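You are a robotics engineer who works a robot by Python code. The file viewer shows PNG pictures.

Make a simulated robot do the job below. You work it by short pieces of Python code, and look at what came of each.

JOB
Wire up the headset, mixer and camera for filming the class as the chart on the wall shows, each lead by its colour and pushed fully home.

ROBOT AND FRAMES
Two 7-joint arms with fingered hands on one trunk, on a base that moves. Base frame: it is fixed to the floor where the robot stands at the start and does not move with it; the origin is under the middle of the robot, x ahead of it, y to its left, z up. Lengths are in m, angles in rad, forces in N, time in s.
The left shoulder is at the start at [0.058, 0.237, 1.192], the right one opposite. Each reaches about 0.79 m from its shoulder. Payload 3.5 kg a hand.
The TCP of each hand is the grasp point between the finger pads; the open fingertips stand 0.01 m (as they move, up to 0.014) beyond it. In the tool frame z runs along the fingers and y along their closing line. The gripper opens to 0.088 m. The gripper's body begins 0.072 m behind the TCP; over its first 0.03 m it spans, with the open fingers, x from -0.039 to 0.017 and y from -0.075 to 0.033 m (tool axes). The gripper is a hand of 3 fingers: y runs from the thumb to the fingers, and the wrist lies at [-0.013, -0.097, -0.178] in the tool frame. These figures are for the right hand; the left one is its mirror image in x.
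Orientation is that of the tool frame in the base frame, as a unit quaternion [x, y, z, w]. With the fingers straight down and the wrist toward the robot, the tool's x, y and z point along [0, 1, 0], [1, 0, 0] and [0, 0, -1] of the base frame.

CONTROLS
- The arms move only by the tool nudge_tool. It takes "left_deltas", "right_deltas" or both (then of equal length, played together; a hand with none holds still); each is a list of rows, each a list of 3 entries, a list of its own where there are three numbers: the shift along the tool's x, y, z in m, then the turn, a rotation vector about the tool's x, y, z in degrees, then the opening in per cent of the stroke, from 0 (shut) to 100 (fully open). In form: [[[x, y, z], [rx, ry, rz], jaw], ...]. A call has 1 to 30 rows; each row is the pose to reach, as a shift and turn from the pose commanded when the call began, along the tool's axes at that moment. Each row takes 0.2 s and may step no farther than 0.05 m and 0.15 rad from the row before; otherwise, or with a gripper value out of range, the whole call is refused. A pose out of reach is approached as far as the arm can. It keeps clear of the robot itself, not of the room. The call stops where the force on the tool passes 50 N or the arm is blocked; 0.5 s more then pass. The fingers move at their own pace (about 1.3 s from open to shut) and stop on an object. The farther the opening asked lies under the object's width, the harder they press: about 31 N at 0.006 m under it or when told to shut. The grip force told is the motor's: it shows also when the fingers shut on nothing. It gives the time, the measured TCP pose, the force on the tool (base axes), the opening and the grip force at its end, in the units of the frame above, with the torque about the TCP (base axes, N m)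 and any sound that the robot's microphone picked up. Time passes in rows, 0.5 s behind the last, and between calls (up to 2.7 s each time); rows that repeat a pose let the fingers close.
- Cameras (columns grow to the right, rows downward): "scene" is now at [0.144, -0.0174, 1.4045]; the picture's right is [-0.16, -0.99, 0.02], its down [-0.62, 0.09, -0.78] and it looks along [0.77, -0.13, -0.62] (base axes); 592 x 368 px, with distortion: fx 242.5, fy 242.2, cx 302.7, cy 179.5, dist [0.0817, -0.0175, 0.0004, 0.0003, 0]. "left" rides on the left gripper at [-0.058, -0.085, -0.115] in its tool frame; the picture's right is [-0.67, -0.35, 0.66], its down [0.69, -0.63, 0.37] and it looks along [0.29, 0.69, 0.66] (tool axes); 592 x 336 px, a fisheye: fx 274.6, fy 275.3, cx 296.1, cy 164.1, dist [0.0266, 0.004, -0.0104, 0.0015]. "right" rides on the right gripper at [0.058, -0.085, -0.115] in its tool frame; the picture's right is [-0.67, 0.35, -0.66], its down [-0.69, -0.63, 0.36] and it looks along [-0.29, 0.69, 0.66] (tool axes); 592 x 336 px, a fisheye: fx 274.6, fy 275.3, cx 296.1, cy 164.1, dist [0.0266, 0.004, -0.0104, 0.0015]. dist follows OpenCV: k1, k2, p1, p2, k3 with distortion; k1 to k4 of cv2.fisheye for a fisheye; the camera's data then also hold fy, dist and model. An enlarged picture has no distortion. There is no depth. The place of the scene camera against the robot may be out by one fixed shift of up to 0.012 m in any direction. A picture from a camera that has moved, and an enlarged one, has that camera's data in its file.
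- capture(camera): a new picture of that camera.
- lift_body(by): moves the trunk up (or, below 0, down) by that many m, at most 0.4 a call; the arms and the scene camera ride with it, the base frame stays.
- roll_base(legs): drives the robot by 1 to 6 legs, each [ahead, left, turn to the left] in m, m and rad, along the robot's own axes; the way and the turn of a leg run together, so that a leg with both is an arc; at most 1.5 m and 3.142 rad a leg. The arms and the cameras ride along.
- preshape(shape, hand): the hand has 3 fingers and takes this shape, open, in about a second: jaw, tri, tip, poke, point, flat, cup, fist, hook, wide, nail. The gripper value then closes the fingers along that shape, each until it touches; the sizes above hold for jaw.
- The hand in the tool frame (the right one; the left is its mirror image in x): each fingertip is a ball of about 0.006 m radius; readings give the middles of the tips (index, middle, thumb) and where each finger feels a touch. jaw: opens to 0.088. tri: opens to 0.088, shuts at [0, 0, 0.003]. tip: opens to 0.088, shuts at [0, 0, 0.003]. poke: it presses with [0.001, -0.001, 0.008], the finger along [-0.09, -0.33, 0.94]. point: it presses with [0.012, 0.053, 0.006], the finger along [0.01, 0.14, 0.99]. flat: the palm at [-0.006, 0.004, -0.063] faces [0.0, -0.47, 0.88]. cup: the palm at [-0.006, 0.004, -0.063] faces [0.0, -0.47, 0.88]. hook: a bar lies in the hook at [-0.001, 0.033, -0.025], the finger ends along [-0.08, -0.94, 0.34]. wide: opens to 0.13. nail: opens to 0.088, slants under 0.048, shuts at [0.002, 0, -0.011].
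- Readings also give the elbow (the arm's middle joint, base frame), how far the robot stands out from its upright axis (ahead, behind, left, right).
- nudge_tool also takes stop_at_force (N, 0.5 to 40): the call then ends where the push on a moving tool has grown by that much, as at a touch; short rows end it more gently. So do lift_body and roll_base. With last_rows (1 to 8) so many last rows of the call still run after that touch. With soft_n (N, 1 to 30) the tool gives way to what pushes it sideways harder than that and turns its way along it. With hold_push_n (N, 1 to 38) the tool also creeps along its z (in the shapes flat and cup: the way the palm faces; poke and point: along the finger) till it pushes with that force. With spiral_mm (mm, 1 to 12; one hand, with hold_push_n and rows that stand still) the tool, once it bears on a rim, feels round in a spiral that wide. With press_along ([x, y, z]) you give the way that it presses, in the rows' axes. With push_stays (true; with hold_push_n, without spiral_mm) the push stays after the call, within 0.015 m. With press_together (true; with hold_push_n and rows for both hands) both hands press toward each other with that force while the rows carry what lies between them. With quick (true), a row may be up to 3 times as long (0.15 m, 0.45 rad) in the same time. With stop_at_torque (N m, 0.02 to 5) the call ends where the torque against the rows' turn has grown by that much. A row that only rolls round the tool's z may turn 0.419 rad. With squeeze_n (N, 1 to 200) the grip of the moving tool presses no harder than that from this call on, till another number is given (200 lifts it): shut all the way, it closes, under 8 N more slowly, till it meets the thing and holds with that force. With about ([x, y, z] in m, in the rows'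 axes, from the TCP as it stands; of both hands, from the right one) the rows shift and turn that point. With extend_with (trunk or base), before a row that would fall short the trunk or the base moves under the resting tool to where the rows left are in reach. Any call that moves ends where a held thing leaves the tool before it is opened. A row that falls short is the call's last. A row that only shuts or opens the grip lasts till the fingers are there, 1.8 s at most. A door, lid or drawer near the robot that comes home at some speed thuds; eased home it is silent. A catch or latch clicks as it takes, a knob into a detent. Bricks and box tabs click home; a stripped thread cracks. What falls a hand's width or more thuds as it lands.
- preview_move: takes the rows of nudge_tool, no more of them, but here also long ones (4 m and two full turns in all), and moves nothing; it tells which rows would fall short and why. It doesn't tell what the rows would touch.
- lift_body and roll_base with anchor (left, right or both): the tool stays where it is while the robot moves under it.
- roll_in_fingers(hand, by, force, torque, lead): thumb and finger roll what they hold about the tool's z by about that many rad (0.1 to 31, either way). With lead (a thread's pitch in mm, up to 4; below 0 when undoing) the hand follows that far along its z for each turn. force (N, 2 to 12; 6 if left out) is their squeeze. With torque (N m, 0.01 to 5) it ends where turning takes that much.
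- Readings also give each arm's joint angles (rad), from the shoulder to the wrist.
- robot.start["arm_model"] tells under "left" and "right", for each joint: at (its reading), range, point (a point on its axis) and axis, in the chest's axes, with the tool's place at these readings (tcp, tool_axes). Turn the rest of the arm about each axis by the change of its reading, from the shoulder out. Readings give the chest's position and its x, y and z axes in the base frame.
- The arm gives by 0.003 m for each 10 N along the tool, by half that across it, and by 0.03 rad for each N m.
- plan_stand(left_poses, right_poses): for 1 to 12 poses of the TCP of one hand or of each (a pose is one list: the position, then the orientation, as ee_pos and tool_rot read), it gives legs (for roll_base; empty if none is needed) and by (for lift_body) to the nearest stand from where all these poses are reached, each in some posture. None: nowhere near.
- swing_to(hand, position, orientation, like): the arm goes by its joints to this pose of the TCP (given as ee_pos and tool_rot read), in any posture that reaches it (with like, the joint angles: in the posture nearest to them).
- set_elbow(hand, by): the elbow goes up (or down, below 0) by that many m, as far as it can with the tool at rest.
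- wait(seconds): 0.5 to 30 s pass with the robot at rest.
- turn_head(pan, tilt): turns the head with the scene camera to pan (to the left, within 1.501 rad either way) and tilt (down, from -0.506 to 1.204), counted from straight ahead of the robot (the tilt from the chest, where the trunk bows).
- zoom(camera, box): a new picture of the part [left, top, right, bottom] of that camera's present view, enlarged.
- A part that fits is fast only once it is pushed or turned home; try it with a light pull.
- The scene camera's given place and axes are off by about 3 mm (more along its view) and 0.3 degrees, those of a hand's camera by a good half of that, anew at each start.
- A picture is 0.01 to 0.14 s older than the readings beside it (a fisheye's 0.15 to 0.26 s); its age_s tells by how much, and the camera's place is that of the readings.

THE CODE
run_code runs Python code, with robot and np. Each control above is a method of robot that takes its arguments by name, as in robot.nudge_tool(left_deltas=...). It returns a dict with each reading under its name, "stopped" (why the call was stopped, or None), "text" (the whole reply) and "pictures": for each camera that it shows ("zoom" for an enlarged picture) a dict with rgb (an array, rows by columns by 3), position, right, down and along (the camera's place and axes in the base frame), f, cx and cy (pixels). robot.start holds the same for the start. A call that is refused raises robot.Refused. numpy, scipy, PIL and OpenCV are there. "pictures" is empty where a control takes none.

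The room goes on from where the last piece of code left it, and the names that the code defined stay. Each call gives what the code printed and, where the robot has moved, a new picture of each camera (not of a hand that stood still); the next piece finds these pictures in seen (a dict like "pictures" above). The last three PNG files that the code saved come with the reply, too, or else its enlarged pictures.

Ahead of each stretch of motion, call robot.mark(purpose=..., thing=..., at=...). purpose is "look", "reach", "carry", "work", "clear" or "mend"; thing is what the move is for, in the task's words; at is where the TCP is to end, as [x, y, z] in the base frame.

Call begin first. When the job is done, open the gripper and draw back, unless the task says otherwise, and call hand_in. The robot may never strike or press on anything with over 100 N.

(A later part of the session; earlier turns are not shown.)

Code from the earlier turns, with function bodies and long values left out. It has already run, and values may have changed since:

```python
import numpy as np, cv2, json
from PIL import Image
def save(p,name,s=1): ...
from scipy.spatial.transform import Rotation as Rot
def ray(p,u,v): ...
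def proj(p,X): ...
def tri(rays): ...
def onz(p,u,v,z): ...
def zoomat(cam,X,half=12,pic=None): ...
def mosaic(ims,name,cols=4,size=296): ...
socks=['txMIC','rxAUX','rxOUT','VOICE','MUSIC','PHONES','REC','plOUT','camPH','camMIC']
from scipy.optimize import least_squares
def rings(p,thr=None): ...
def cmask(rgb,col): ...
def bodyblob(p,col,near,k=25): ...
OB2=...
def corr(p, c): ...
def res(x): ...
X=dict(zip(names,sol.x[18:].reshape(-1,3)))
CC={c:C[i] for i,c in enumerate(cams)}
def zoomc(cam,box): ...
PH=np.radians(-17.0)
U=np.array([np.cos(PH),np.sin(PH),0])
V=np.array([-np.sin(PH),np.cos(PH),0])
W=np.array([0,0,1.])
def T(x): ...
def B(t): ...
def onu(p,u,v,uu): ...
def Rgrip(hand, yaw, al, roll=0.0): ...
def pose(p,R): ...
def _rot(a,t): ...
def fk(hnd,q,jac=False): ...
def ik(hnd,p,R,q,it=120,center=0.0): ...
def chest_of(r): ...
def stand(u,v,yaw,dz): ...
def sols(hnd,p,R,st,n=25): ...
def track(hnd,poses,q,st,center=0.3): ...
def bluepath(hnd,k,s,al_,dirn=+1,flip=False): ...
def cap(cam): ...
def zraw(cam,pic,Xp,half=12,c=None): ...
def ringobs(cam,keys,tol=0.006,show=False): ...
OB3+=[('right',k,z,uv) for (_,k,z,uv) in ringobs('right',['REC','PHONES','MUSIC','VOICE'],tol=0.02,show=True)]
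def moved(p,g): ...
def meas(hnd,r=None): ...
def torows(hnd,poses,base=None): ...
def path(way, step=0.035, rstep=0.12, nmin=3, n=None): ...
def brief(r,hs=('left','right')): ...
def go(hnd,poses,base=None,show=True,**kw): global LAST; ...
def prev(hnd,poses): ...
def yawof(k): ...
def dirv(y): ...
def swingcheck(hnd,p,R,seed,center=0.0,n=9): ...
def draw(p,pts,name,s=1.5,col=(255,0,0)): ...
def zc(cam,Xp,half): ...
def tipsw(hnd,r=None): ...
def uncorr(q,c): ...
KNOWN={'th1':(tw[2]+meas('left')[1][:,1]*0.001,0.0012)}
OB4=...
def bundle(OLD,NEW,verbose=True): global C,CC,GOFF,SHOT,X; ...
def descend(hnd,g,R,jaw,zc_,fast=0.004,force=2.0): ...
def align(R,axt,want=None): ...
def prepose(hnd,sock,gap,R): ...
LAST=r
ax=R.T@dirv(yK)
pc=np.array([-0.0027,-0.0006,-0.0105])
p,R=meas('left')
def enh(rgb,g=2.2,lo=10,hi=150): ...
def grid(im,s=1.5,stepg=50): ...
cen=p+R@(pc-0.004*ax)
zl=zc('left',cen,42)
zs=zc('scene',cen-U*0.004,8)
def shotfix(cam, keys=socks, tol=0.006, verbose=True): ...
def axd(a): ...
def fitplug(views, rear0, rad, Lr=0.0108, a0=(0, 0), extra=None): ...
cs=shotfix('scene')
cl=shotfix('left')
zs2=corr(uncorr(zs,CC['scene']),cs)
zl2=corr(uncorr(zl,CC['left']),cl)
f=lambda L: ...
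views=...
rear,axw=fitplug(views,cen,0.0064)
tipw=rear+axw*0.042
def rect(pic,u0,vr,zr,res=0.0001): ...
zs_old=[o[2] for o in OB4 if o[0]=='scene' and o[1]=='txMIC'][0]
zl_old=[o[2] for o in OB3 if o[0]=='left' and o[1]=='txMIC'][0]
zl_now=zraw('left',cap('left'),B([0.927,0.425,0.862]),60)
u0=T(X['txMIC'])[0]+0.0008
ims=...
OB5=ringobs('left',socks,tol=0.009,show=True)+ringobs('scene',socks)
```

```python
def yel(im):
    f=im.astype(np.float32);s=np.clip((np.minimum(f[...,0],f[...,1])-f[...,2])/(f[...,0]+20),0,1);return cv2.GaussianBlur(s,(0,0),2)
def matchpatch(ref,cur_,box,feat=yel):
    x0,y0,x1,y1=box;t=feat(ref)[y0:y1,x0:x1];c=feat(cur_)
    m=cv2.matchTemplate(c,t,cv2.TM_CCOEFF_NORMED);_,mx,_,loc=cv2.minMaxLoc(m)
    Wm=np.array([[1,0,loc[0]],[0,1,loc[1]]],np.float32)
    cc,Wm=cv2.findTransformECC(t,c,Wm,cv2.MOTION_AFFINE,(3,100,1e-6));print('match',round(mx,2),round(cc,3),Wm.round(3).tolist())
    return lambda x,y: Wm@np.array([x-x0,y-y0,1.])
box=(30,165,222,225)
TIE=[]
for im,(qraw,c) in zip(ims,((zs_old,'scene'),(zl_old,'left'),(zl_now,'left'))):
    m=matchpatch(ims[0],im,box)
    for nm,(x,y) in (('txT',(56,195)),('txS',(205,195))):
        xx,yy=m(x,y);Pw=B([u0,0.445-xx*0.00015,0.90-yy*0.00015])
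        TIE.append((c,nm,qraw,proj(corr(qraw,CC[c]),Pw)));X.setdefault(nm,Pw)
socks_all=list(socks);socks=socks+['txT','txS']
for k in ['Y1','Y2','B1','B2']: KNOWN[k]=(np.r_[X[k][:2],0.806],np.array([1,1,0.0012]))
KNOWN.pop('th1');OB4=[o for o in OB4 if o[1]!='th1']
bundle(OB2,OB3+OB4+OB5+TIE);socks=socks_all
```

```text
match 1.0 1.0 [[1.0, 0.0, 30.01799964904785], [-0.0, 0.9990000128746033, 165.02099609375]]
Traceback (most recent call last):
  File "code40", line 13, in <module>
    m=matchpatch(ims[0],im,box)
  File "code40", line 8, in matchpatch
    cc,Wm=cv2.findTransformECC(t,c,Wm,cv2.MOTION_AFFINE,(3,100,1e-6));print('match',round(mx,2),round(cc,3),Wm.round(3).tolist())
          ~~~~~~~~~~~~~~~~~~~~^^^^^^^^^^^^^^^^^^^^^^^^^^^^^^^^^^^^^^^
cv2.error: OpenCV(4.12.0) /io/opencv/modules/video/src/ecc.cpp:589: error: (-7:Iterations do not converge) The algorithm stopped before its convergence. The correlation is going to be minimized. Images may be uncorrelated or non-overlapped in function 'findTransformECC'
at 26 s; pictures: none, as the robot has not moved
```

```python
def matchpt(ref,cur_,x,y,hw=34,hh=30,feat=yel,near=None,rad=50):
    t=feat(ref)[y-hh:y+hh+1,max(0,x-hw):x+hw+1];c=feat(cur_)
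    m=cv2.matchTemplate(c,t,cv2.TM_CCOEFF_NORMED);ox=x-max(0,x-hw)
    nx,ny=near or (x,y);mask=np.zeros(m.shape,np.uint8);cv2.circle(mask,(int(nx-ox),int(ny-hh)),rad,1,-1)
    m[~np.isfinite(m)]=0
    _,mx,_,loc=cv2.minMaxLoc(m,mask);return loc[0]+ox,loc[1]+hh,mx
TIE=[]
for im,(qraw,c),sh_ in zip(ims,((zs_old,'scene'),(zl_old,'left'),(zl_now,'left')),((0,0),(20,-29),(40,-25))):
    for nm,(x,y) in (('txT',(70,195)),('txS',(192,195))):
        xx,yy,sc=matchpt(ims[0],im,x,y,near=(x+sh_[0],y+sh_[1]),rad=16);print(c,nm,xx,yy,round(sc,2))
        Pw=B([u0,0.445-xx*0.00015,0.90-yy*0.00015])
        TIE.append((c,nm,qraw,proj(corr(qraw,CC[c]),Pw)));X[nm]=Pw
socks_all=['txMIC','rxAUX','rxOUT','VOICE','MUSIC','PHONES','REC','plOUT','camPH','camMIC'];socks=socks_all+['txT','txS']
for k in ['Y1','Y2','B1','B2']: KNOWN[k]=(np.r_[X[k][:2],0.806],np.array([1,1,0.0012]))
KNOWN.pop('th1',None);OB4=[o for o in OB4 if o[1]!='th1']
bundle(OB2,OB3+OB4+OB5+TIE);socks=socks_all
```

```text
scene txT 70 195 1.0
scene txS 192 195 1.0
left txT 90 165 0.99
left txS 210 166 0.98
left txT 106 169 0.99
left txS 232 169 0.9
[[ 0.0057  0.0017  0.0102  0.0023 -0.004   0.0006]
 [-0.0005  0.0027 -0.0015 -0.0009  0.0022 -0.0012]
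 [-0.001  -0.0008 -0.0002  0.0002 -0.0009  0.0008]] [ 0.0028 -0.002  -0.0027] [ 0.0017 -0.0036 -0.0116] cost 30.589096961853304
[[ 0.1  0.5 -0.9 -1.7 -0.6 -1.4]
 [-0.2 -0.4  0.   0.6 -0.5 -0.4]
 [ 0.3 -0.5  0.5 -0.1  2.2  2.4]
 [ 0.1 -0.3  0.3  0.8 -0.2  0.5]
 [-0.   0.6 -1.4 -2.1  1.3 -0.9]
 [-0.6  0.3 -0.5  0.2 -2.8 -1.9]
 [-0.2 -0.7  0.5  1.5  0.1  0.4]
 [-0.  -0.3  0.3  0.7 -0.1  0.7]
 [ 0.3  1.2  0.4 -0.6  0.4  0.2]
 [ 0.  -0.2  0.2  0.7 -0.1  0.4]]
B1 [ 0.614  -0.0506  0.806 ] [0.2 0.2]
B1j [ 0.639  -0.0471  0.8049] [0.7 0.2 0.6]
B1t [ 0.5883 -0.0544  0.8046] [0.3 0.4 0.3]
B2 [ 0.6242 -0.1198  0.806 ] [0.2 0.2]
B2j [ 0.6489 -0.1167  0.8059] [0.3 0.3]
B2t [ 0.5975 -0.1237  0.8069] [0. 0.]
Kj [0.7366 0.4292 0.8042] [0.2 0.7 0.6 0.4 0.8]
Kt [0.7871 0.4363 0.8056] [0.8 0.8 0.4]
MUSIC [0.9263 0.1703 0.8394] [0.1 0.1 0.1 0.  0.1 0.1 0.1 0. ]
PHONES [0.9263 0.1243 0.8394] [0.1 0.  0.4 0.1 0.1 0.2 0.1 0.1 0.1]
R1 [0.7896 0.1743 0.8074] [0.3 0.3 0.3]
R1j [0.7682 0.1851 0.8062] [0.4 0.2 0.2]
R1t [0.8292 0.1559 0.8065] [0.2 0.2 0.1]
R2 [0.7649 0.1194 0.8079] [0.2 0.2 0.2]
R2j [0.7477 0.1347 0.8053] [0.4 0.4 0.2]
R2t [0.7997 0.0924 0.8065] [0.4 0.3 0.2]
REC [0.9263 0.0781 0.8395] [0.1 0.  0.3 0.1 0.2 0.1 0.1 0.  0.1]
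VOICE [0.9264 0.2165 0.8393] [0.1 0.  0.1 0.1 0.1 0.1 0.2 0.1]
Y1 [0.7612 0.322  0.8059] [0.4 0.4 0.5]
Y1j [0.7376 0.326  0.8044] [0.6 0.2 0.4]
Y1t [0.787  0.3182 0.806 ] [0.7 0.4 0.3]
Y2 [0.7465 0.2523 0.806 ] [0.5 0.3 0.5]
Y2j [0.7233 0.2581 0.8046] [0.3 0.2 0.4]
Y2t [0.773  0.2466 0.8044] [0.8 0.2 0.5]
camMIC [ 0.9263 -0.1251  0.8395] [0.1 0.  0.4 0.1 0.1 0.1 0.1 0. ]
camPH [ 0.9263 -0.0711  0.8396] [0.1 0.1 0.6 0.  0.1 0.1 0.1 0.1]
plOUT [0.9263 0.004  0.8395] [0.1 0.1 0.3 0.1 0.  0.1 0.  0.1]
rxAUX [0.9268 0.3316 0.839 ] [0.1 0.1 0.1 0.  0.1 0.1 0. ]
rxOUT [0.9267 0.2835 0.8391] [0.1 0.  0.1 0.  0.  0.1 0. ]
txMIC [0.9274 0.4079 0.8386] [0.1 0.  0.2 0.1 0.1]
txS [0.9269 0.4142 0.8755] [0.1 0.1 0. ]
txT [0.927  0.4324 0.8755] [0.2 0.1 0.1]
at 26 s; pictures: none, as the robot has not moved
```

```python
def shotc(cam,praw): 
    return CC[cam]+SHOT.get((cam,tuple(np.round(praw['position'],4))),0)
zl_r=uncorr(zl2,cl);zs_r=uncorr(zs2,cs)
for nm,a,b in(('left',zl_r,zl_now),): print(a['position'],b['position'])
zl_r['position']=np.array(zl_now['position']);zs_r['position']=np.array([o[2] for o in OB5 if o[0]=='scene'][0]['position'])
zl3=corr(zl_r,shotc('left',zl_r));zs3=corr(zs_r,shotc('scene',zs_r))
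views=[(zl3,)+views[0][1:3]+(0.00015,0.0005),(zs3,)+views[1][1:3]+(0.0003,0.0005)]
rear,axw=fitplug(views,cen,0.0064)
tipw=rear+axw*0.042
print('tip',T(tipw),'sock',T(X['txMIC']),'pinch',T(p+R@np.array([-0.0029,-0.0021,-0.0105])))
fitplug(views[:1],cen,0.0064)
draw(zl3,[rear+axw*s for s in(-0.0108,0,0.028,0.042)],'a.png',s=1);draw(zs3,[rear+axw*s for s in(-0.0108,0,0.028,0.042)],'b.png',s=1)
```

```text
[0.9051 0.238  0.9167] [0.9051 0.238  0.9167]
rear [0.878  0.4091 0.8331] yaw,pitch [-1.5  1. ] +- [0.6 0.6] offs [array([ 0.2, -1.2, -0.4]), array([-0.2,  1.2,  0.4])] cost 33.0
tip [0.92   0.408  0.8338] sock [0.9274 0.4079 0.8386] pinch [0.8834 0.4102 0.8367]
rear [0.8821 0.4033 0.8282] yaw,pitch [-1.7  1.7] +- [1.9 1.9] offs [array([ 0., -0., -0.])] cost 1.8
at 26 s; pictures: a.png, b.png
```

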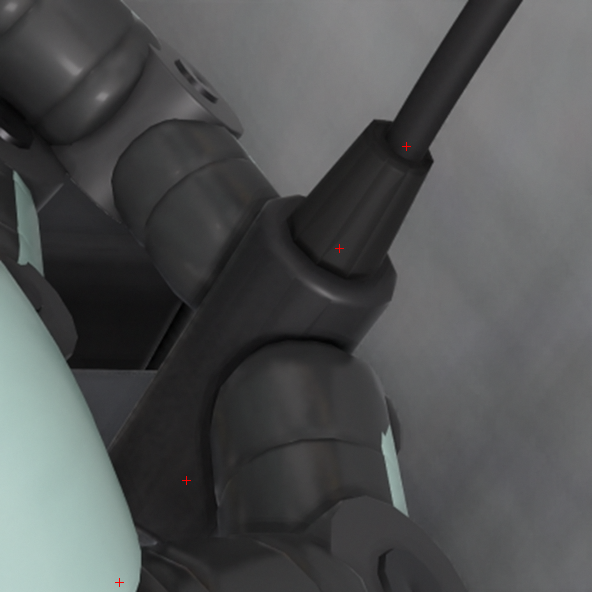

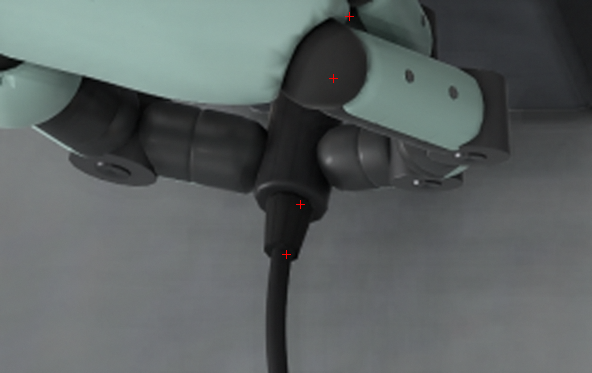

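```python
for rad,Lr in((0.006,0.010),(0.0059,0.0098)):
    vv=[(v[0],[(-Lr if s<0 else 0,a,b) for s,a,b in v[1]],v[2],v[3],v[4]) for v in views]
    rear,axw=fitplug(vv,cen,rad)
    tipw=rear+axw*0.041
    print('tip',T(tipw),'delta',T(X['txMIC']-tipw)*1000)
    fitplug(vv[:1],cen,rad)
```

```text
rear [0.8766 0.4097 0.8343] yaw,pitch [-0.7  2.6] +- [0.6 0.6] offs [array([-0. , -0.2, -0.1]), array([0. , 0.2, 0.1])] cost 4.1
tip [0.9175 0.4092 0.8362] delta [ 9.8646 -1.3228  2.4257]
rear [0.877  0.409  0.8337] yaw,pitch [-0.7  2.7] +- [2.2 2.1] offs [array([ 0., -0., -0.])] cost 1.6
rear [0.8762 0.4099 0.8347] yaw,pitch [-0.5  3. ] +- [0.6 0.6] offs [array([-0.1,  0.1, -0. ]), array([ 0.1, -0.1,  0. ])] cost 3.2
tip [0.9171 0.4095 0.8368] delta [10.2355 -1.6096  1.8329]
rear [0.8757 0.4104 0.8351] yaw,pitch [-0.4  2.9] +- [2.2 2.2] offs [array([-0., -0., -0.])] cost 1.6
at 26 s; pictures: none, as the robot has not moved
```

```python
def rel(hnd,steps,R=None,about=None,jaw=0,**kw):
    # steps: list of (world shift, world rotvec) from the commanded pose; about: world offset from the TCP
    global LAST
    R=meas(hnd)[1] if R is None else R
    rows=[]
    for s in steps:
        d,w=np.array(s[0],float),np.array(s[1],float);j=s[2] if len(s)>2 else jaw
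        if about is not None: d=d+about-Rot.from_rotvec(w).apply(about)
        rows.append([(R.T@d).tolist(),np.degrees(R.T@w).tolist(),float(j)])
    r=robot.nudge_tool(**{hnd+'_deltas':rows},**kw);LAST=r;brief(r,(hnd,));return r
def turnto(a,b):
    v=np.cross(a,b);n=np.linalg.norm(v);return v/max(n,1e-9)*np.arctan2(n,a@b)
p,R=meas('left')
w_=turnto(axw,U);d_=X['txMIC']-0.003*U-tipw+np.array([0,0,0.0003])
robot.mark(purpose='carry',thing='the black lead plug to the transmitter MIC socket',at=(p+d_).tolist())
r=rel('left',[(d_*t,w_*t) for t in(0.35,0.75,1)],about=tipw-p,squeeze_n=25)
p,R=meas('left')
cen=p+R@(pc-0.004*ax)
zl_r=zraw('left',cap('left'),cen,42);zs_r=zraw('scene',cap('scene'),cen-U*0.004,8)
Image.fromarray(grid(enh(zl_r['rgb'],hi=110))).save('a.png');Image.fromarray(grid(enh(zs_r['rgb'],hi=130))).save('b.png')
```

```text
stopped: None t 26.8
left T [0.8973 0.4071 0.8315] F(T) [0.3 0.3 0.3] tq [ 0.02 -0.    0.02] gap 0.0056 grip 11.6 q [0.791, 0.665, -0.375, 1.016, 1.869, -1.48, -1.201] elb [0.57 0.53 1.02]
   tips [[-0.0027, 0.0069, -0.0101], [0.007, -0.0024, -0.0488], [-0.0026, -0.0118, -0.0112]] axes(T) y [ 0.001 -1.    -0.001] z [ 0.29   0.001 -0.957]
{'left_touch': [[-0.0036, 0.0042, -0.0082], None, [-0.0034, -0.0082, -0.0096]], "left joints allow a turn about the tool's z of": [0.873, -2.967]}
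at 27 s; pictures: scene, left, a.png, b.png
```

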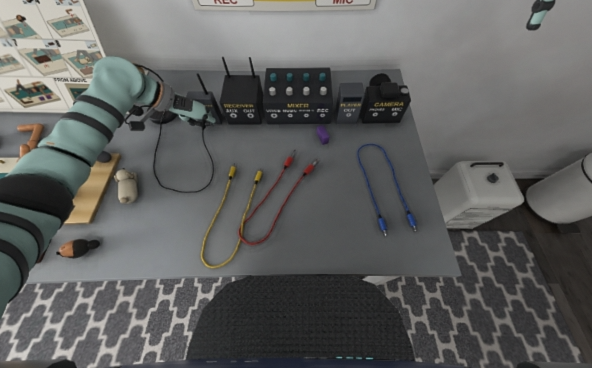

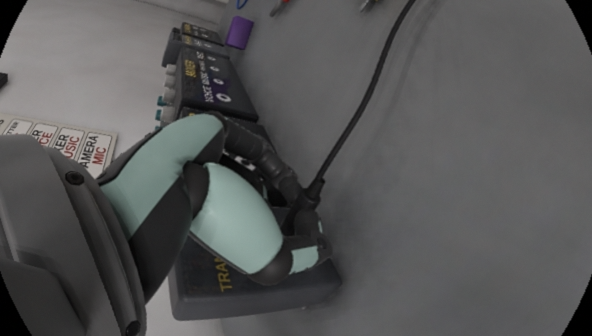

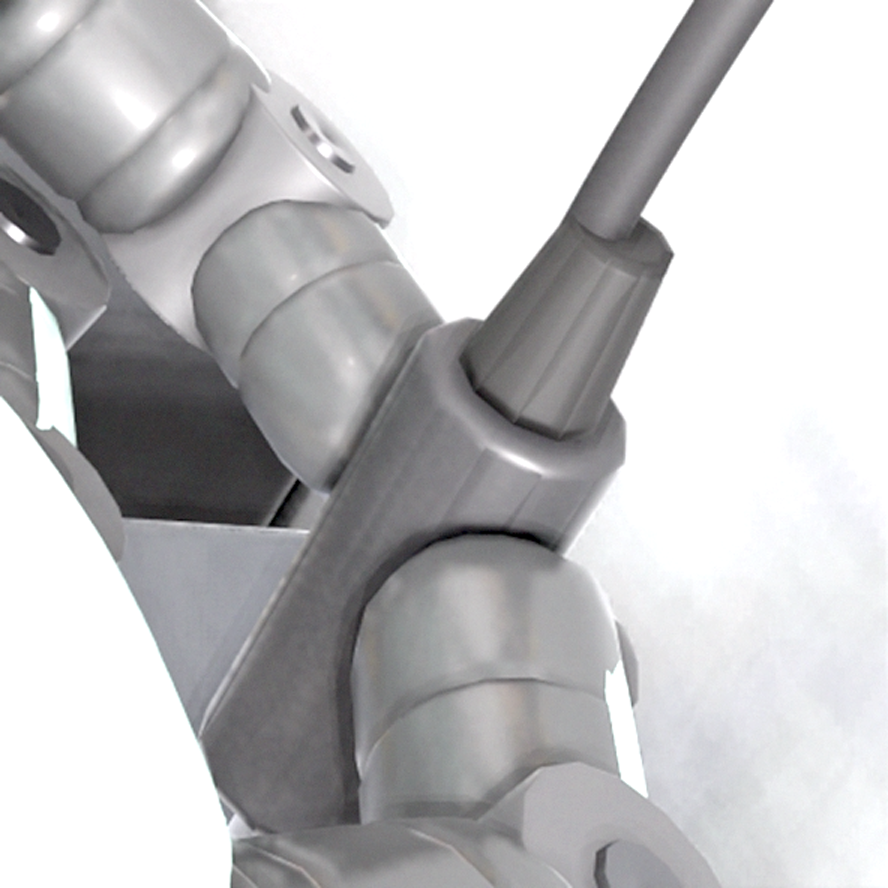

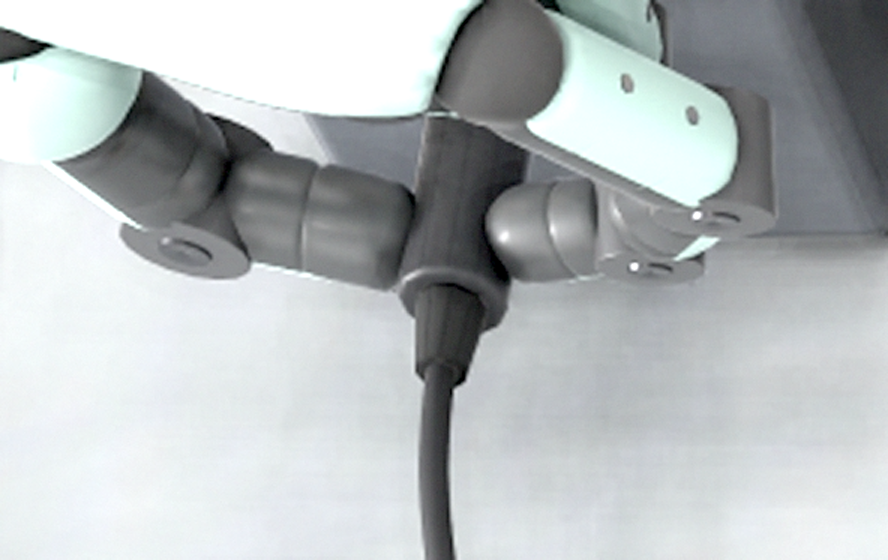

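```python
zl_r=zraw('left',cap('left'),cen,42);zs_r=zraw('scene',cap('scene'),cen-U*0.004,8)
def shotfix2(cam,ob,verbose=True):
    def res(c):
        r=[]
        for _,k,z,uv in ob:
            o,d=ray(corr(z,CC[cam]+c),*uv);r+=list(np.cross(X[k]-o,d)/0.0003)
        return np.r_[r,c[:3]/0.001,c[3:]/0.002]
    s=least_squares(res,np.zeros(6),x_scale=0.001,loss='soft_l1')
    if verbose: print(cam,[o[1] for o in ob],'fix',(s.x*1000).round(1),'res',(np.linalg.norm(res(s.x)[:-6].reshape(-1,3),axis=1)*0.3).round(1))
    return CC[cam]+s.x
ob=ringobs('left',socks,tol=0.006)
zt_=zraw('left',cap('left'),B([0.927,0.425,0.862]),60)
im=rect(corr(zt_,CC['left']),0.927,(0.37,0.445),(0.795,0.90),0.00015)
t_=T(X['txT']);xx,yy,sc=matchpt(ims[0],im,70,195,near=((0.445-t_[1])/0.00015,(0.9-t_[2])/0.00015),rad=25);print(xx,yy,sc)
ob.append(('left','txT',zt_,proj(corr(zt_,CC['left']),B([0.927,0.445-xx*0.00015,0.90-yy*0.00015]))))
cl=shotfix2('left',ob);cs=shotfix('scene')
Image.fromarray(grid(enh(zl_r['rgb'],hi=110))).save('a.png');Image.fromarray(grid(enh(zs_r['rgb'],hi=130))).save('b.png')
```

```text
87 158 0.9887158274650574
left ['VOICE', 'MUSIC', 'PHONES', 'REC', 'plOUT', 'camPH', 'camMIC', 'txT'] fix [ 0.4  0.4  0.9 -2.5  1.3  0. ] res [0.1 0.  0.  0.  0.  0.  0.1 0.1]
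scene ['rxAUX', 'rxOUT', 'VOICE', 'MUSIC', 'PHONES', 'REC', 'plOUT', 'camPH', 'camMIC'] fix [ 0.  -0.3  0.3  0.7 -0.1  0.4] res [0.  0.  0.1 0.1 0.1 0.1 0.1 0.1 0. ]
at 27 s; pictures: a.png, b.png
```

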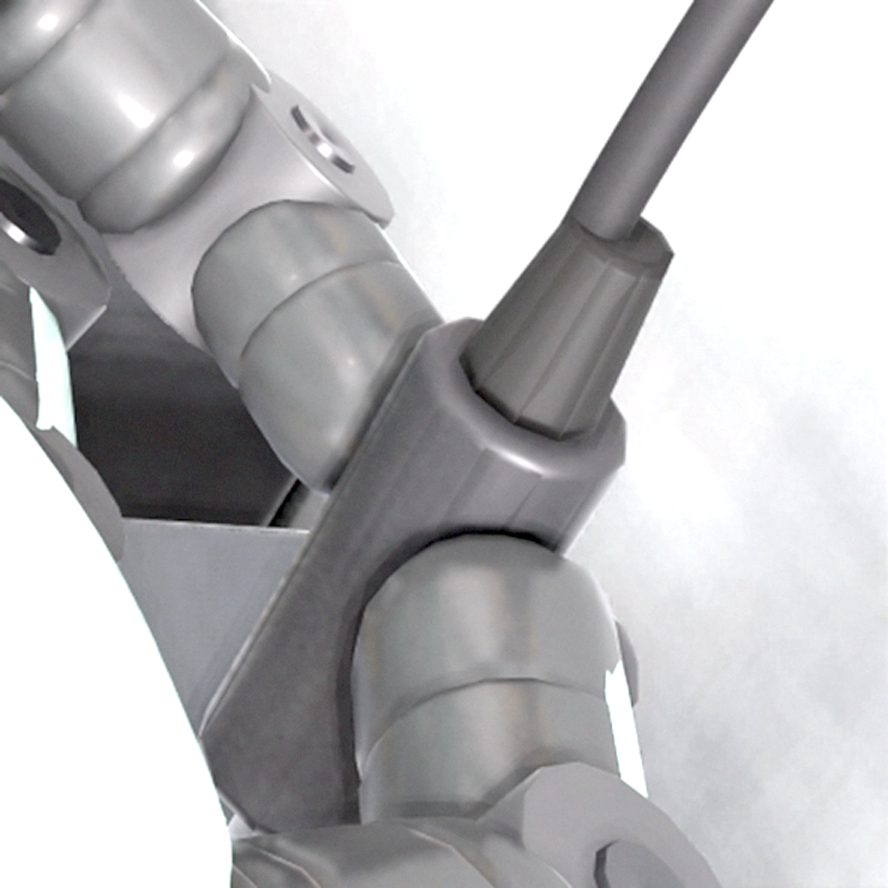

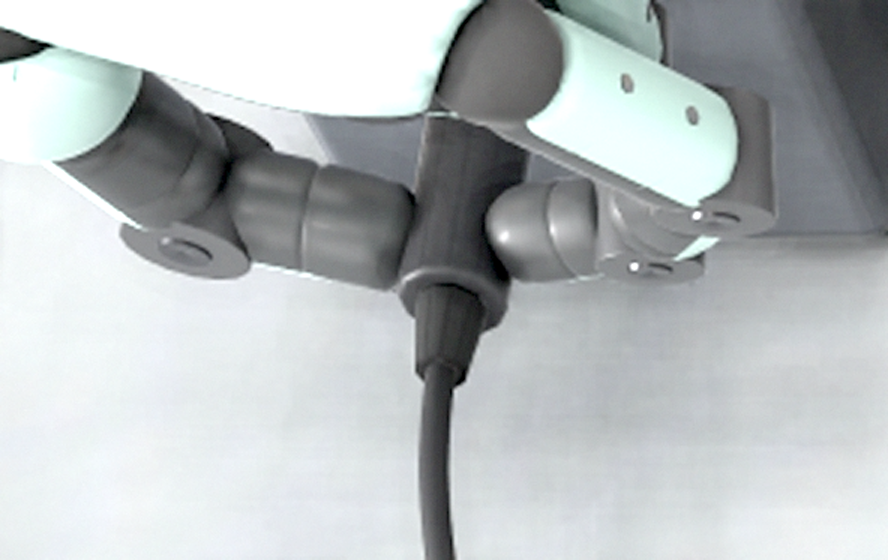

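```python
zl3=corr(zl_r,cl);zs3=corr(zs_r,cs)
views=[(zl3,f([(-0.01,623,236),(0,538,380)]),f([(420,340),(370,425),(310,530),(260,620),(205,730),(622,462),(595,503),(565,548)]),0.00015,0.0005),
       (zs3,f([(-0.01,441,372),(0,453,303)]),f([(427,120),(415,190),(400,280),(529,160),(509,290)]),0.0003,0.0005)]
rear,axw=fitplug(views,cen,0.00595)
tipw=rear+axw*0.041
print('tip',T(tipw),'delta',T(X['txMIC']-tipw)*1000)
fitplug(views[:1],cen,0.00595)
draw(zl3,[rear+axw*s for s in(-0.01,0,0.027,0.041)]+[X['txMIC']],'a.png',s=1)
```

```text
rear [0.8847 0.4082 0.837 ] yaw,pitch [ 3.6 -0.5] +- [0.4 0.4] offs [array([-0.5, -0.2, -0.5]), array([0.5, 0.2, 0.5])] cost 12.0
tip [0.9256 0.4108 0.8367] delta [ 1.7777 -2.853   1.9162]
rear [0.8834 0.4083 0.8369] yaw,pitch [-2.2 -5.7] +- [1.9 1.8] offs [array([-0.,  0.,  0.])] cost 3.7
at 27 s; pictures: a.png
```

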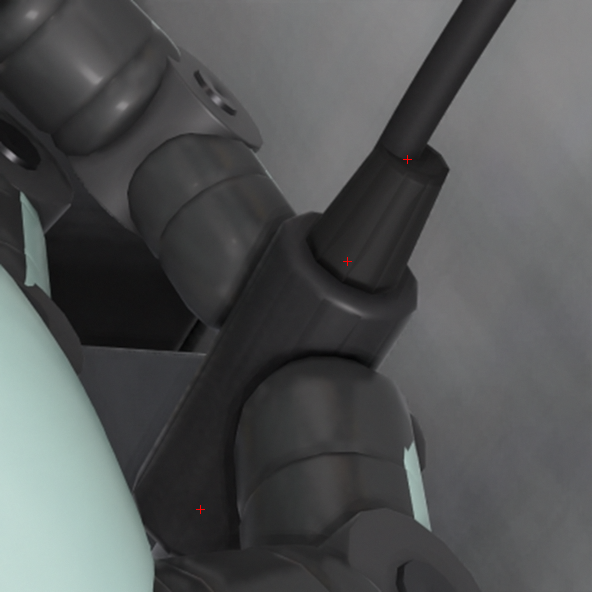

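```python
r=robot.wait(seconds=0.5);LAST=r;brief(r,('left',))
zl_r=zraw('left',cap('left'),cen,42);zs_r=zraw('scene',cap('scene'),cen-U*0.004,8)
ob=ringobs('left',socks,tol=0.006)
zt_=zraw('left',cap('left'),B([0.927,0.425,0.862]),60)
im=rect(corr(zt_,CC['left']),0.927,(0.37,0.445),(0.795,0.90),0.00015)
t_=T(X['txT']);xx,yy,sc=matchpt(ims[0],im,70,195,near=((0.445-t_[1])/0.00015,(0.9-t_[2])/0.00015),rad=25);print(xx,yy,sc)
ob.append(('left','txT',zt_,proj(corr(zt_,CC['left']),B([0.927,0.445-xx*0.00015,0.90-yy*0.00015]))))
cl=shotfix2('left',ob);cs=shotfix('scene')
Image.fromarray(grid(enh(zl_r['rgb'],hi=110))).save('a.png');Image.fromarray(grid(enh(zs_r['rgb'],hi=130))).save('b.png')
```

```text
stopped: None t 27.3
left T [0.8972 0.407  0.8313] F(T) [-0.3  0.1  0. ] tq [-0.02  0.03 -0.02] gap 0.0055 grip 10.8 q [0.789, 0.663, -0.375, 1.016, 1.868, -1.48, -1.201] elb [0.57 0.53 1.02]
   tips [[-0.0031, 0.007, -0.0115], [0.007, -0.0024, -0.0488], [-0.0026, -0.0118, -0.0112]] axes(T) y [ 0.001 -1.    -0.001] z [ 0.29   0.001 -0.957]
{'left_mean force': [-0.3, 0.53, -0.55], 'left_touch': [[-0.0027, 0.0045, -0.0096], None, [-0.0031, -0.0082, -0.0105]], 'right_mean force': [-0.33, 0.05, 0.18]}
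87 165 0.986829936504364
left ['VOICE', 'MUSIC', 'PHONES', 'REC', 'plOUT', 'camPH', 'txT'] fix [-0.4  0.8  0.7 -0.8  0.7  0.7] res [0.1 0.1 0.1 0.  0.  0.1 0.1]
scene ['rxAUX', 'rxOUT', 'VOICE', 'MUSIC', 'PHONES', 'REC', 'plOUT', 'camPH', 'camMIC'] fix [ 0.  -0.3  0.2  0.7 -0.   0.4] res [0.  0.  0.1 0.1 0.1 0.1 0.  0.1 0.1]
at 27 s; pictures: scene, a.png, b.png
```

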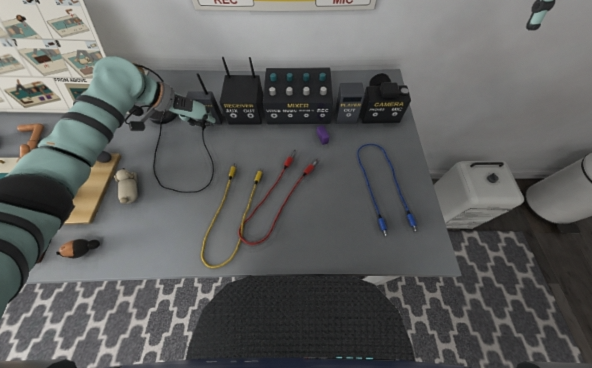

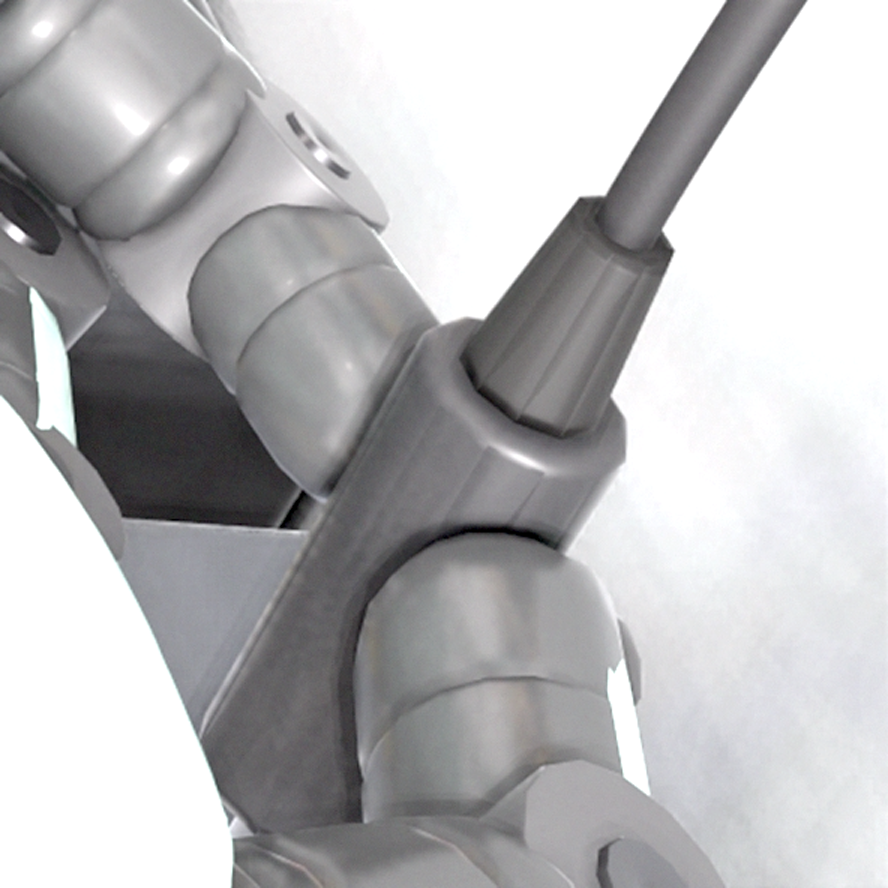

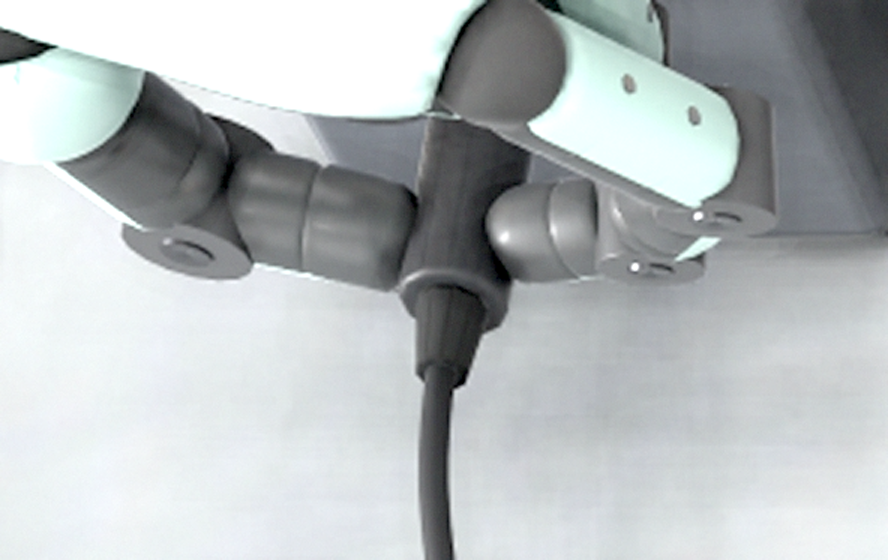

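```python
zl3=corr(zl_r,cl);zs3=corr(zs_r,cs)
views=[(zl3,f([(-0.01,627,224),(0,538,376)]),f([(420,340),(370,427),(310,535),(260,627),(205,732),(622,462),(595,503),(565,548)]),0.00015,0.0005),
       (zs3,f([(-0.01,442,374),(0,454,305)]),f([(428,120),(417,190),(401,280),(530,160),(510,290)]),0.0003,0.0005)]
rear,axw=fitplug(views,cen,0.00595)
tipw=rear+axw*0.041
print('tip',T(tipw),'delta',T(X['txMIC']-tipw)*1000)
fitplug(views[:1],cen,0.00595)
```

```text
rear [0.8843 0.4079 0.8376] yaw,pitch [ 3.9 -0.6] +- [0.4 0.4] offs [array([-0.3, -0.2, -0.3]), array([0.3, 0.2, 0.3])] cost 5.2
tip [0.9252 0.4107 0.8371] delta [ 2.1244 -2.7615  1.4751]
rear [0.8842 0.4074 0.837 ] yaw,pitch [ 2.  -2.2] +- [2.3 2.2] offs [array([-0.,  0., -0.])] cost 2.0
at 27 s; pictures: none, as the robot has not moved
```

```python
p,R=meas('left')
axw=axd(np.radians([3.3,-1.0]))
w_=turnto(axw,U);d_=B([0,0.0002,0.0011])
robot.mark(purpose='work',thing='the black lead plug into the transmitter MIC socket',at=(p+0.016*U).tolist())
steps=[(d_*0.5,w_*0.5),(d_,w_)]+[(d_+U*0.0012*i,w_) for i in range(1,12)]
r=rel('left',steps,about=rear-p,stop_at_force=3)
print(r['text'][-300:])
p,R=meas('left')
zl_r=zraw('left',cap('left'),p+U*0.005+W*0.008,60);zs_r=zraw('scene',cap('scene'),p,16)
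Image.fromarray(grid(enh(zl_r['rgb'],hi=130))).save('a.png');Image.fromarray(grid(zs_r['rgb'])).save('b.png')
```

```text
stopped: stopped in row 8 (left hand): the force on the tool changed by as much as was asked; the commanded pose now lies on the row's line, as far along as the tool got t 29.5
left T [0.9014 0.4056 0.8307] F(T) [-1.9 -0.5 -1.2] tq [ 0.   -0.01 -0.01] gap 0.0047 grip 19.3 q [0.82, 0.648, -0.37, 0.955, 1.892, -1.515, -1.276] elb [0.58 0.52 1.03]
   tips [[-0.0027, 0.007, -0.0096], [0.007, -0.0024, -0.0488], [-0.0035, -0.0112, -0.0114]] axes(T) y [-0.059 -0.998 -0.003] z [ 0.304 -0.015 -0.952]
{'left_touch': [[-0.0029, 0.004, -0.0091], None, [-0.0035, -0.0085, -0.0107]], "left joints allow a turn about the tool's z of": [0.873, -2.967], 'stopped in row 8 (left hand)': "the force on the tool changed by as much as was asked; the commanded pose now lies on the row's line, as far along as the tool got"}
0.0452, 1.1921]
chest axes: [[0.9489, -0.2988, -0.1017], [0.3004, 0.9538, 0.0005], [0.0969, -0.031, 0.9948]]
head pan, tilt: [0.002, 0.969]
stopped in row 8 (left hand): the force on the tool changed by as much as was asked; the commanded pose now lies on the row's line, as far along as the tool got
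at 30 s; pictures: scene, left, a.png, b.png
```

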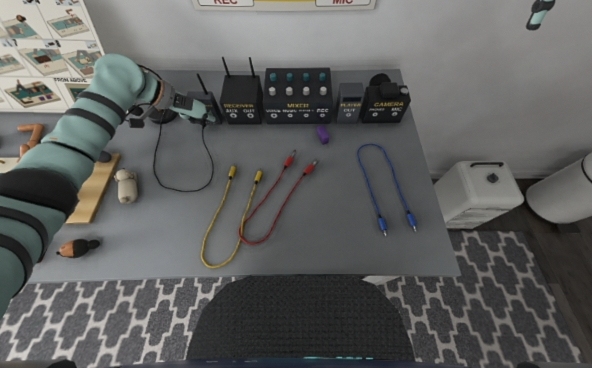

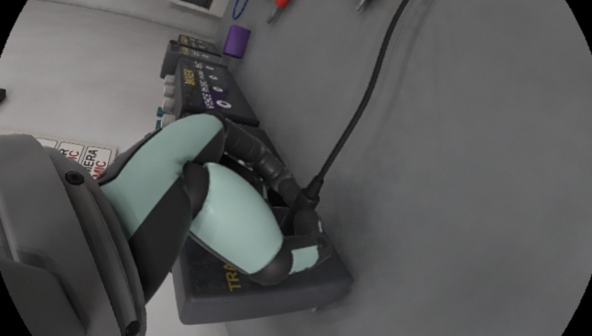

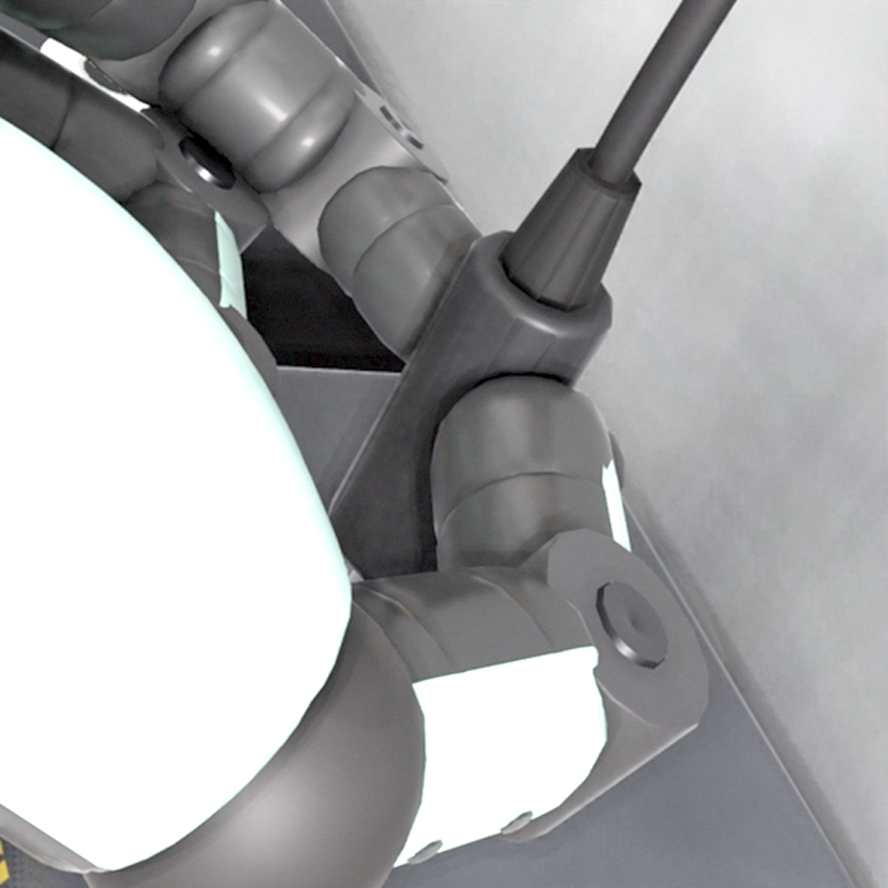

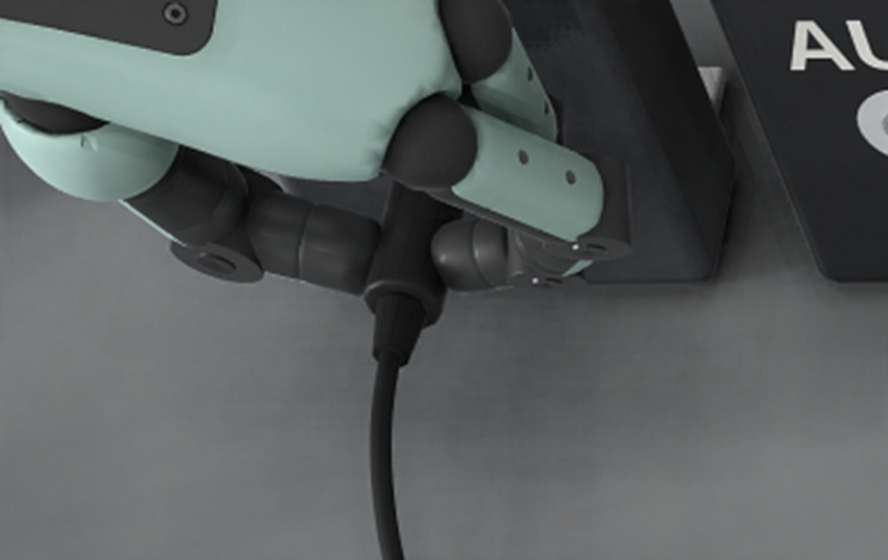

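```python
def leftfix():
    ob=ringobs('left',socks,tol=0.006)
    zt_=zraw('left',cap('left'),B([0.927,0.425,0.862]),60)
    im=rect(corr(zt_,CC['left']),0.927,(0.37,0.445),(0.795,0.90),0.00015)
    t_=T(X['txT']);xx,yy,sc=matchpt(ims[0],im,70,195,near=((0.445-t_[1])/0.00015,(0.9-t_[2])/0.00015),rad=25);print(xx,yy,sc)
    ob.append(('left','txT',zt_,proj(corr(zt_,CC['left']),B([0.927,0.445-xx*0.00015,0.90-yy*0.00015]))))
    return shotfix2('left',ob)
cl=leftfix();cs=shotfix('scene')
zl3=corr(zl_r,cl);zs3=corr(zs_r,cs)
views=[(zl3,f([(-0.01,609,166),(0,548,281)]),f([(475,245),(440,305),(400,380),(365,448),(333,510),(609,325),(590,355),(573,383)]),0.00015,0.0005),
       (zs3,f([(-0.01,390,358),(0,402,305)]),f([(392,185),(380,230),(365,290),(463,215),(443,300)]),0.0004,0.0005)]
rear,axw=fitplug(views,cen,0.00595)
tipw=rear+axw*0.041
print('tip',T(tipw),'delta',T(X['txMIC']-tipw)*1000)
draw(zl3,[rear+axw*s for s in(-0.01,0,0.027,0.041)]+[X['txMIC']],'a.png',s=1)
```

```text
80 158 0.9811413288116455
left ['VOICE', 'MUSIC', 'PHONES', 'REC', 'plOUT', 'txT'] fix [ 0.3  0.   1.2 -0.1  0.5  0.2] res [0.1 0.1 0.  0.  0.1 0.1]
scene ['rxAUX', 'rxOUT', 'VOICE', 'MUSIC', 'PHONES', 'REC', 'plOUT', 'camPH', 'camMIC'] fix [ 0.1 -0.3  0.3  0.7 -0.2  0.5] res [0.  0.  0.1 0.1 0.1 0.1 0.  0.  0.1]
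rear [0.8888 0.4076 0.839 ] yaw,pitch [ 1.  -0.6] +- [0.6 0.6] offs [array([-0.1, -0.1, -0.1]), array([0.1, 0.1, 0.1])] cost 13.6
tip [0.9298 0.4083 0.8385] delta [-2.3847 -0.4048  0.0712]
at 30 s; pictures: a.png
```

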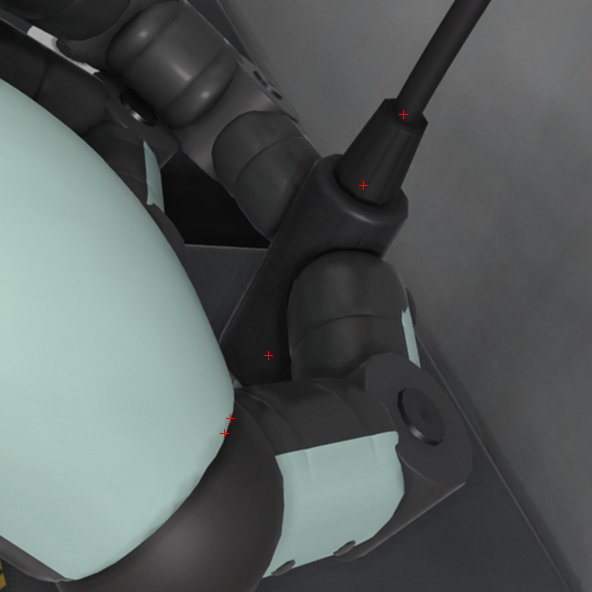

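```python
r=rel('left',[(U*0.001*i,np.zeros(3)) for i in range(1,15)],stop_at_force=9)
print(r['text'][-200:])
p,R=meas('left')
zl_r=zraw('left',cap('left'),p+U*0.005+W*0.008,60);zs_r=zraw('scene',cap('scene'),p+U*0.02+W*0.02,28)
Image.fromarray(grid(enh(zl_r['rgb'],hi=130))).save('a.png');Image.fromarray(grid(zs_r['rgb'])).save('b.png')
```

```text
stopped: stopped in row 13 (left hand): the force on the tool changed by as much as was asked; the commanded pose now lies on the row's line, as far along as the tool got t 32.7
left T [0.9104 0.4051 0.8323] F(T) [-4.5 -1.  -1. ] tq [ 0.   -0.01 -0.01] gap 0.0045 grip 25.3 q [0.852, 0.628, -0.37, 0.89, 1.89, -1.517, -1.306] elb [0.58 0.51 1.03]
   tips [[-0.0027, 0.007, -0.0096], [0.007, -0.0024, -0.0488], [-0.0041, -0.0109, -0.0127]] axes(T) y [-0.057 -0.998 -0.004] z [ 0.304 -0.013 -0.953]
{'left_touch': [[-0.0012, 0.0044, -0.0099], None, [-0.0029, -0.0073, -0.0101]], "left joints allow a turn about the tool's z of": [0.524, -4.014], 'stopped in row 13 (left hand)': "the force on the tool changed by as much as was asked; the commanded pose now lies on the row's line, as far along as the tool got"}
.9948]]
head pan, tilt: [0.002, 0.969]
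stopped in row 13 (left hand): the force on the tool changed by as much as was asked; the commanded pose now lies on the row's line, as far along as the tool got
at 33 s; pictures: scene, left, a.png, b.png
```

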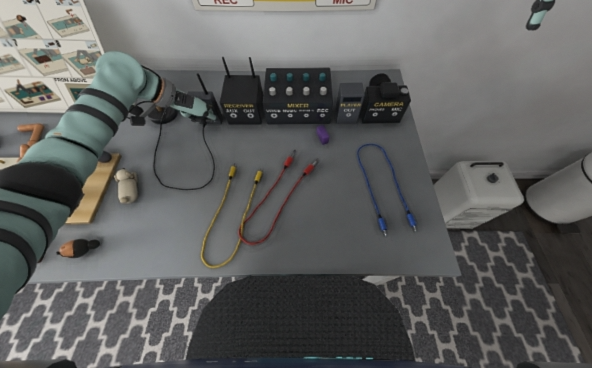

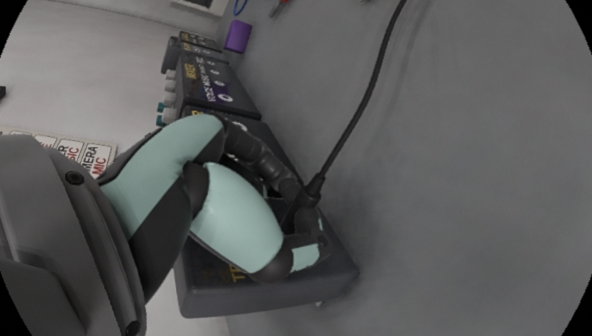

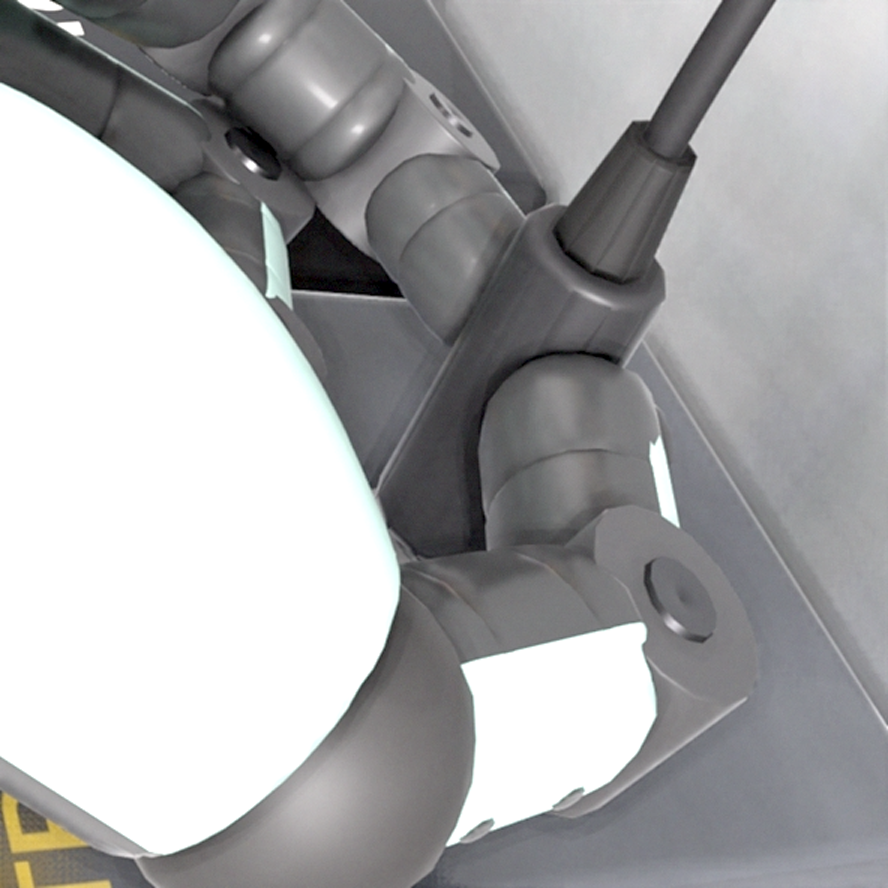

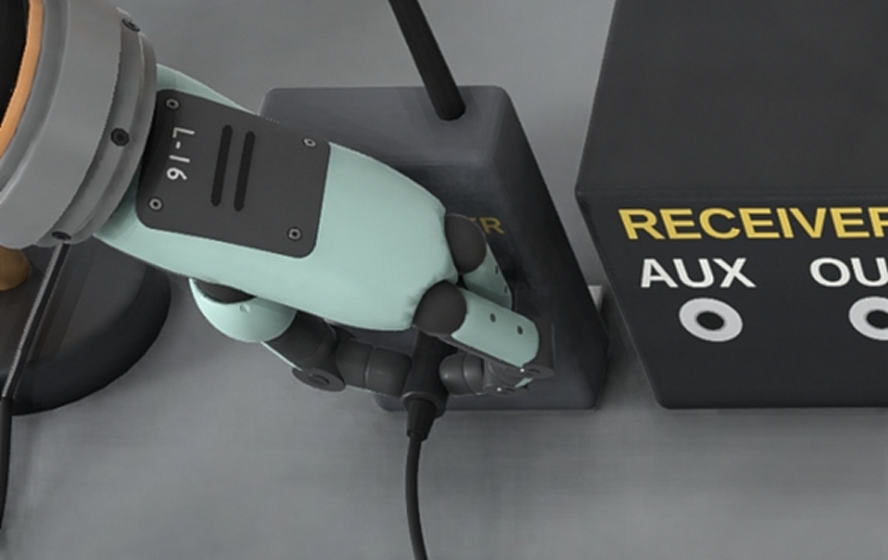

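```python
p,R=meas('left')
r=robot.nudge_tool(left_deltas=[[[0,0,0],[0,0,0],0]]*6,hold_push_n=15,press_along=(R.T@U).tolist());LAST=r;brief(r,('left',))
print(r['text'][-200:])
p,R=meas('left')
zl_r=zraw('left',cap('left'),p+U*0.005+W*0.008,45);zs_r=zraw('scene',cap('scene'),p+U*0.02+W*0.02,28)
Image.fromarray(grid(enh(zl_r['rgb'],hi=130))).save('a.png');Image.fromarray(grid(zs_r['rgb'])).save('b.png')
```

```text
stopped: None t 34.2
left T [0.9121 0.4056 0.8322] F(T) [-9.  -0.7 -1.3] tq [-0.02 -0.07  0.02] gap 0.0045 grip 25.2 q [0.873, 0.618, -0.37, 0.848, 1.89, -1.52, -1.325] elb [0.59 0.51 1.03]
   tips [[-0.0027, 0.007, -0.0096], [0.007, -0.0024, -0.0488], [-0.0041, -0.0109, -0.0127]] axes(T) y [-0.059 -0.998 -0.005] z [ 0.304 -0.014 -0.953]
{'left_mean force': [-8.28, 1.94, -1.44], 'left_touch': [[-0.0012, 0.004, -0.0088], None, [-0.0029, -0.0073, -0.0099]], 'right_mean force': [0.16, -0.01, -0.11], "left joints allow a turn about the tool's z of": [0.524, -4.014], 'heard': 'snap'}
3, 0.256, 0.441, 0.558]
chest position: [0.3358, 0.0461, 1.1925]
chest axes: [[0.949, -0.2988, -0.1006], [0.3003, 0.9538, 0.0002], [0.0959, -0.0304, 0.9949]]
head pan, tilt: [0.002, 0.969]
heard: snap
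at 34 s; pictures: scene, left, a.png, b.png
```

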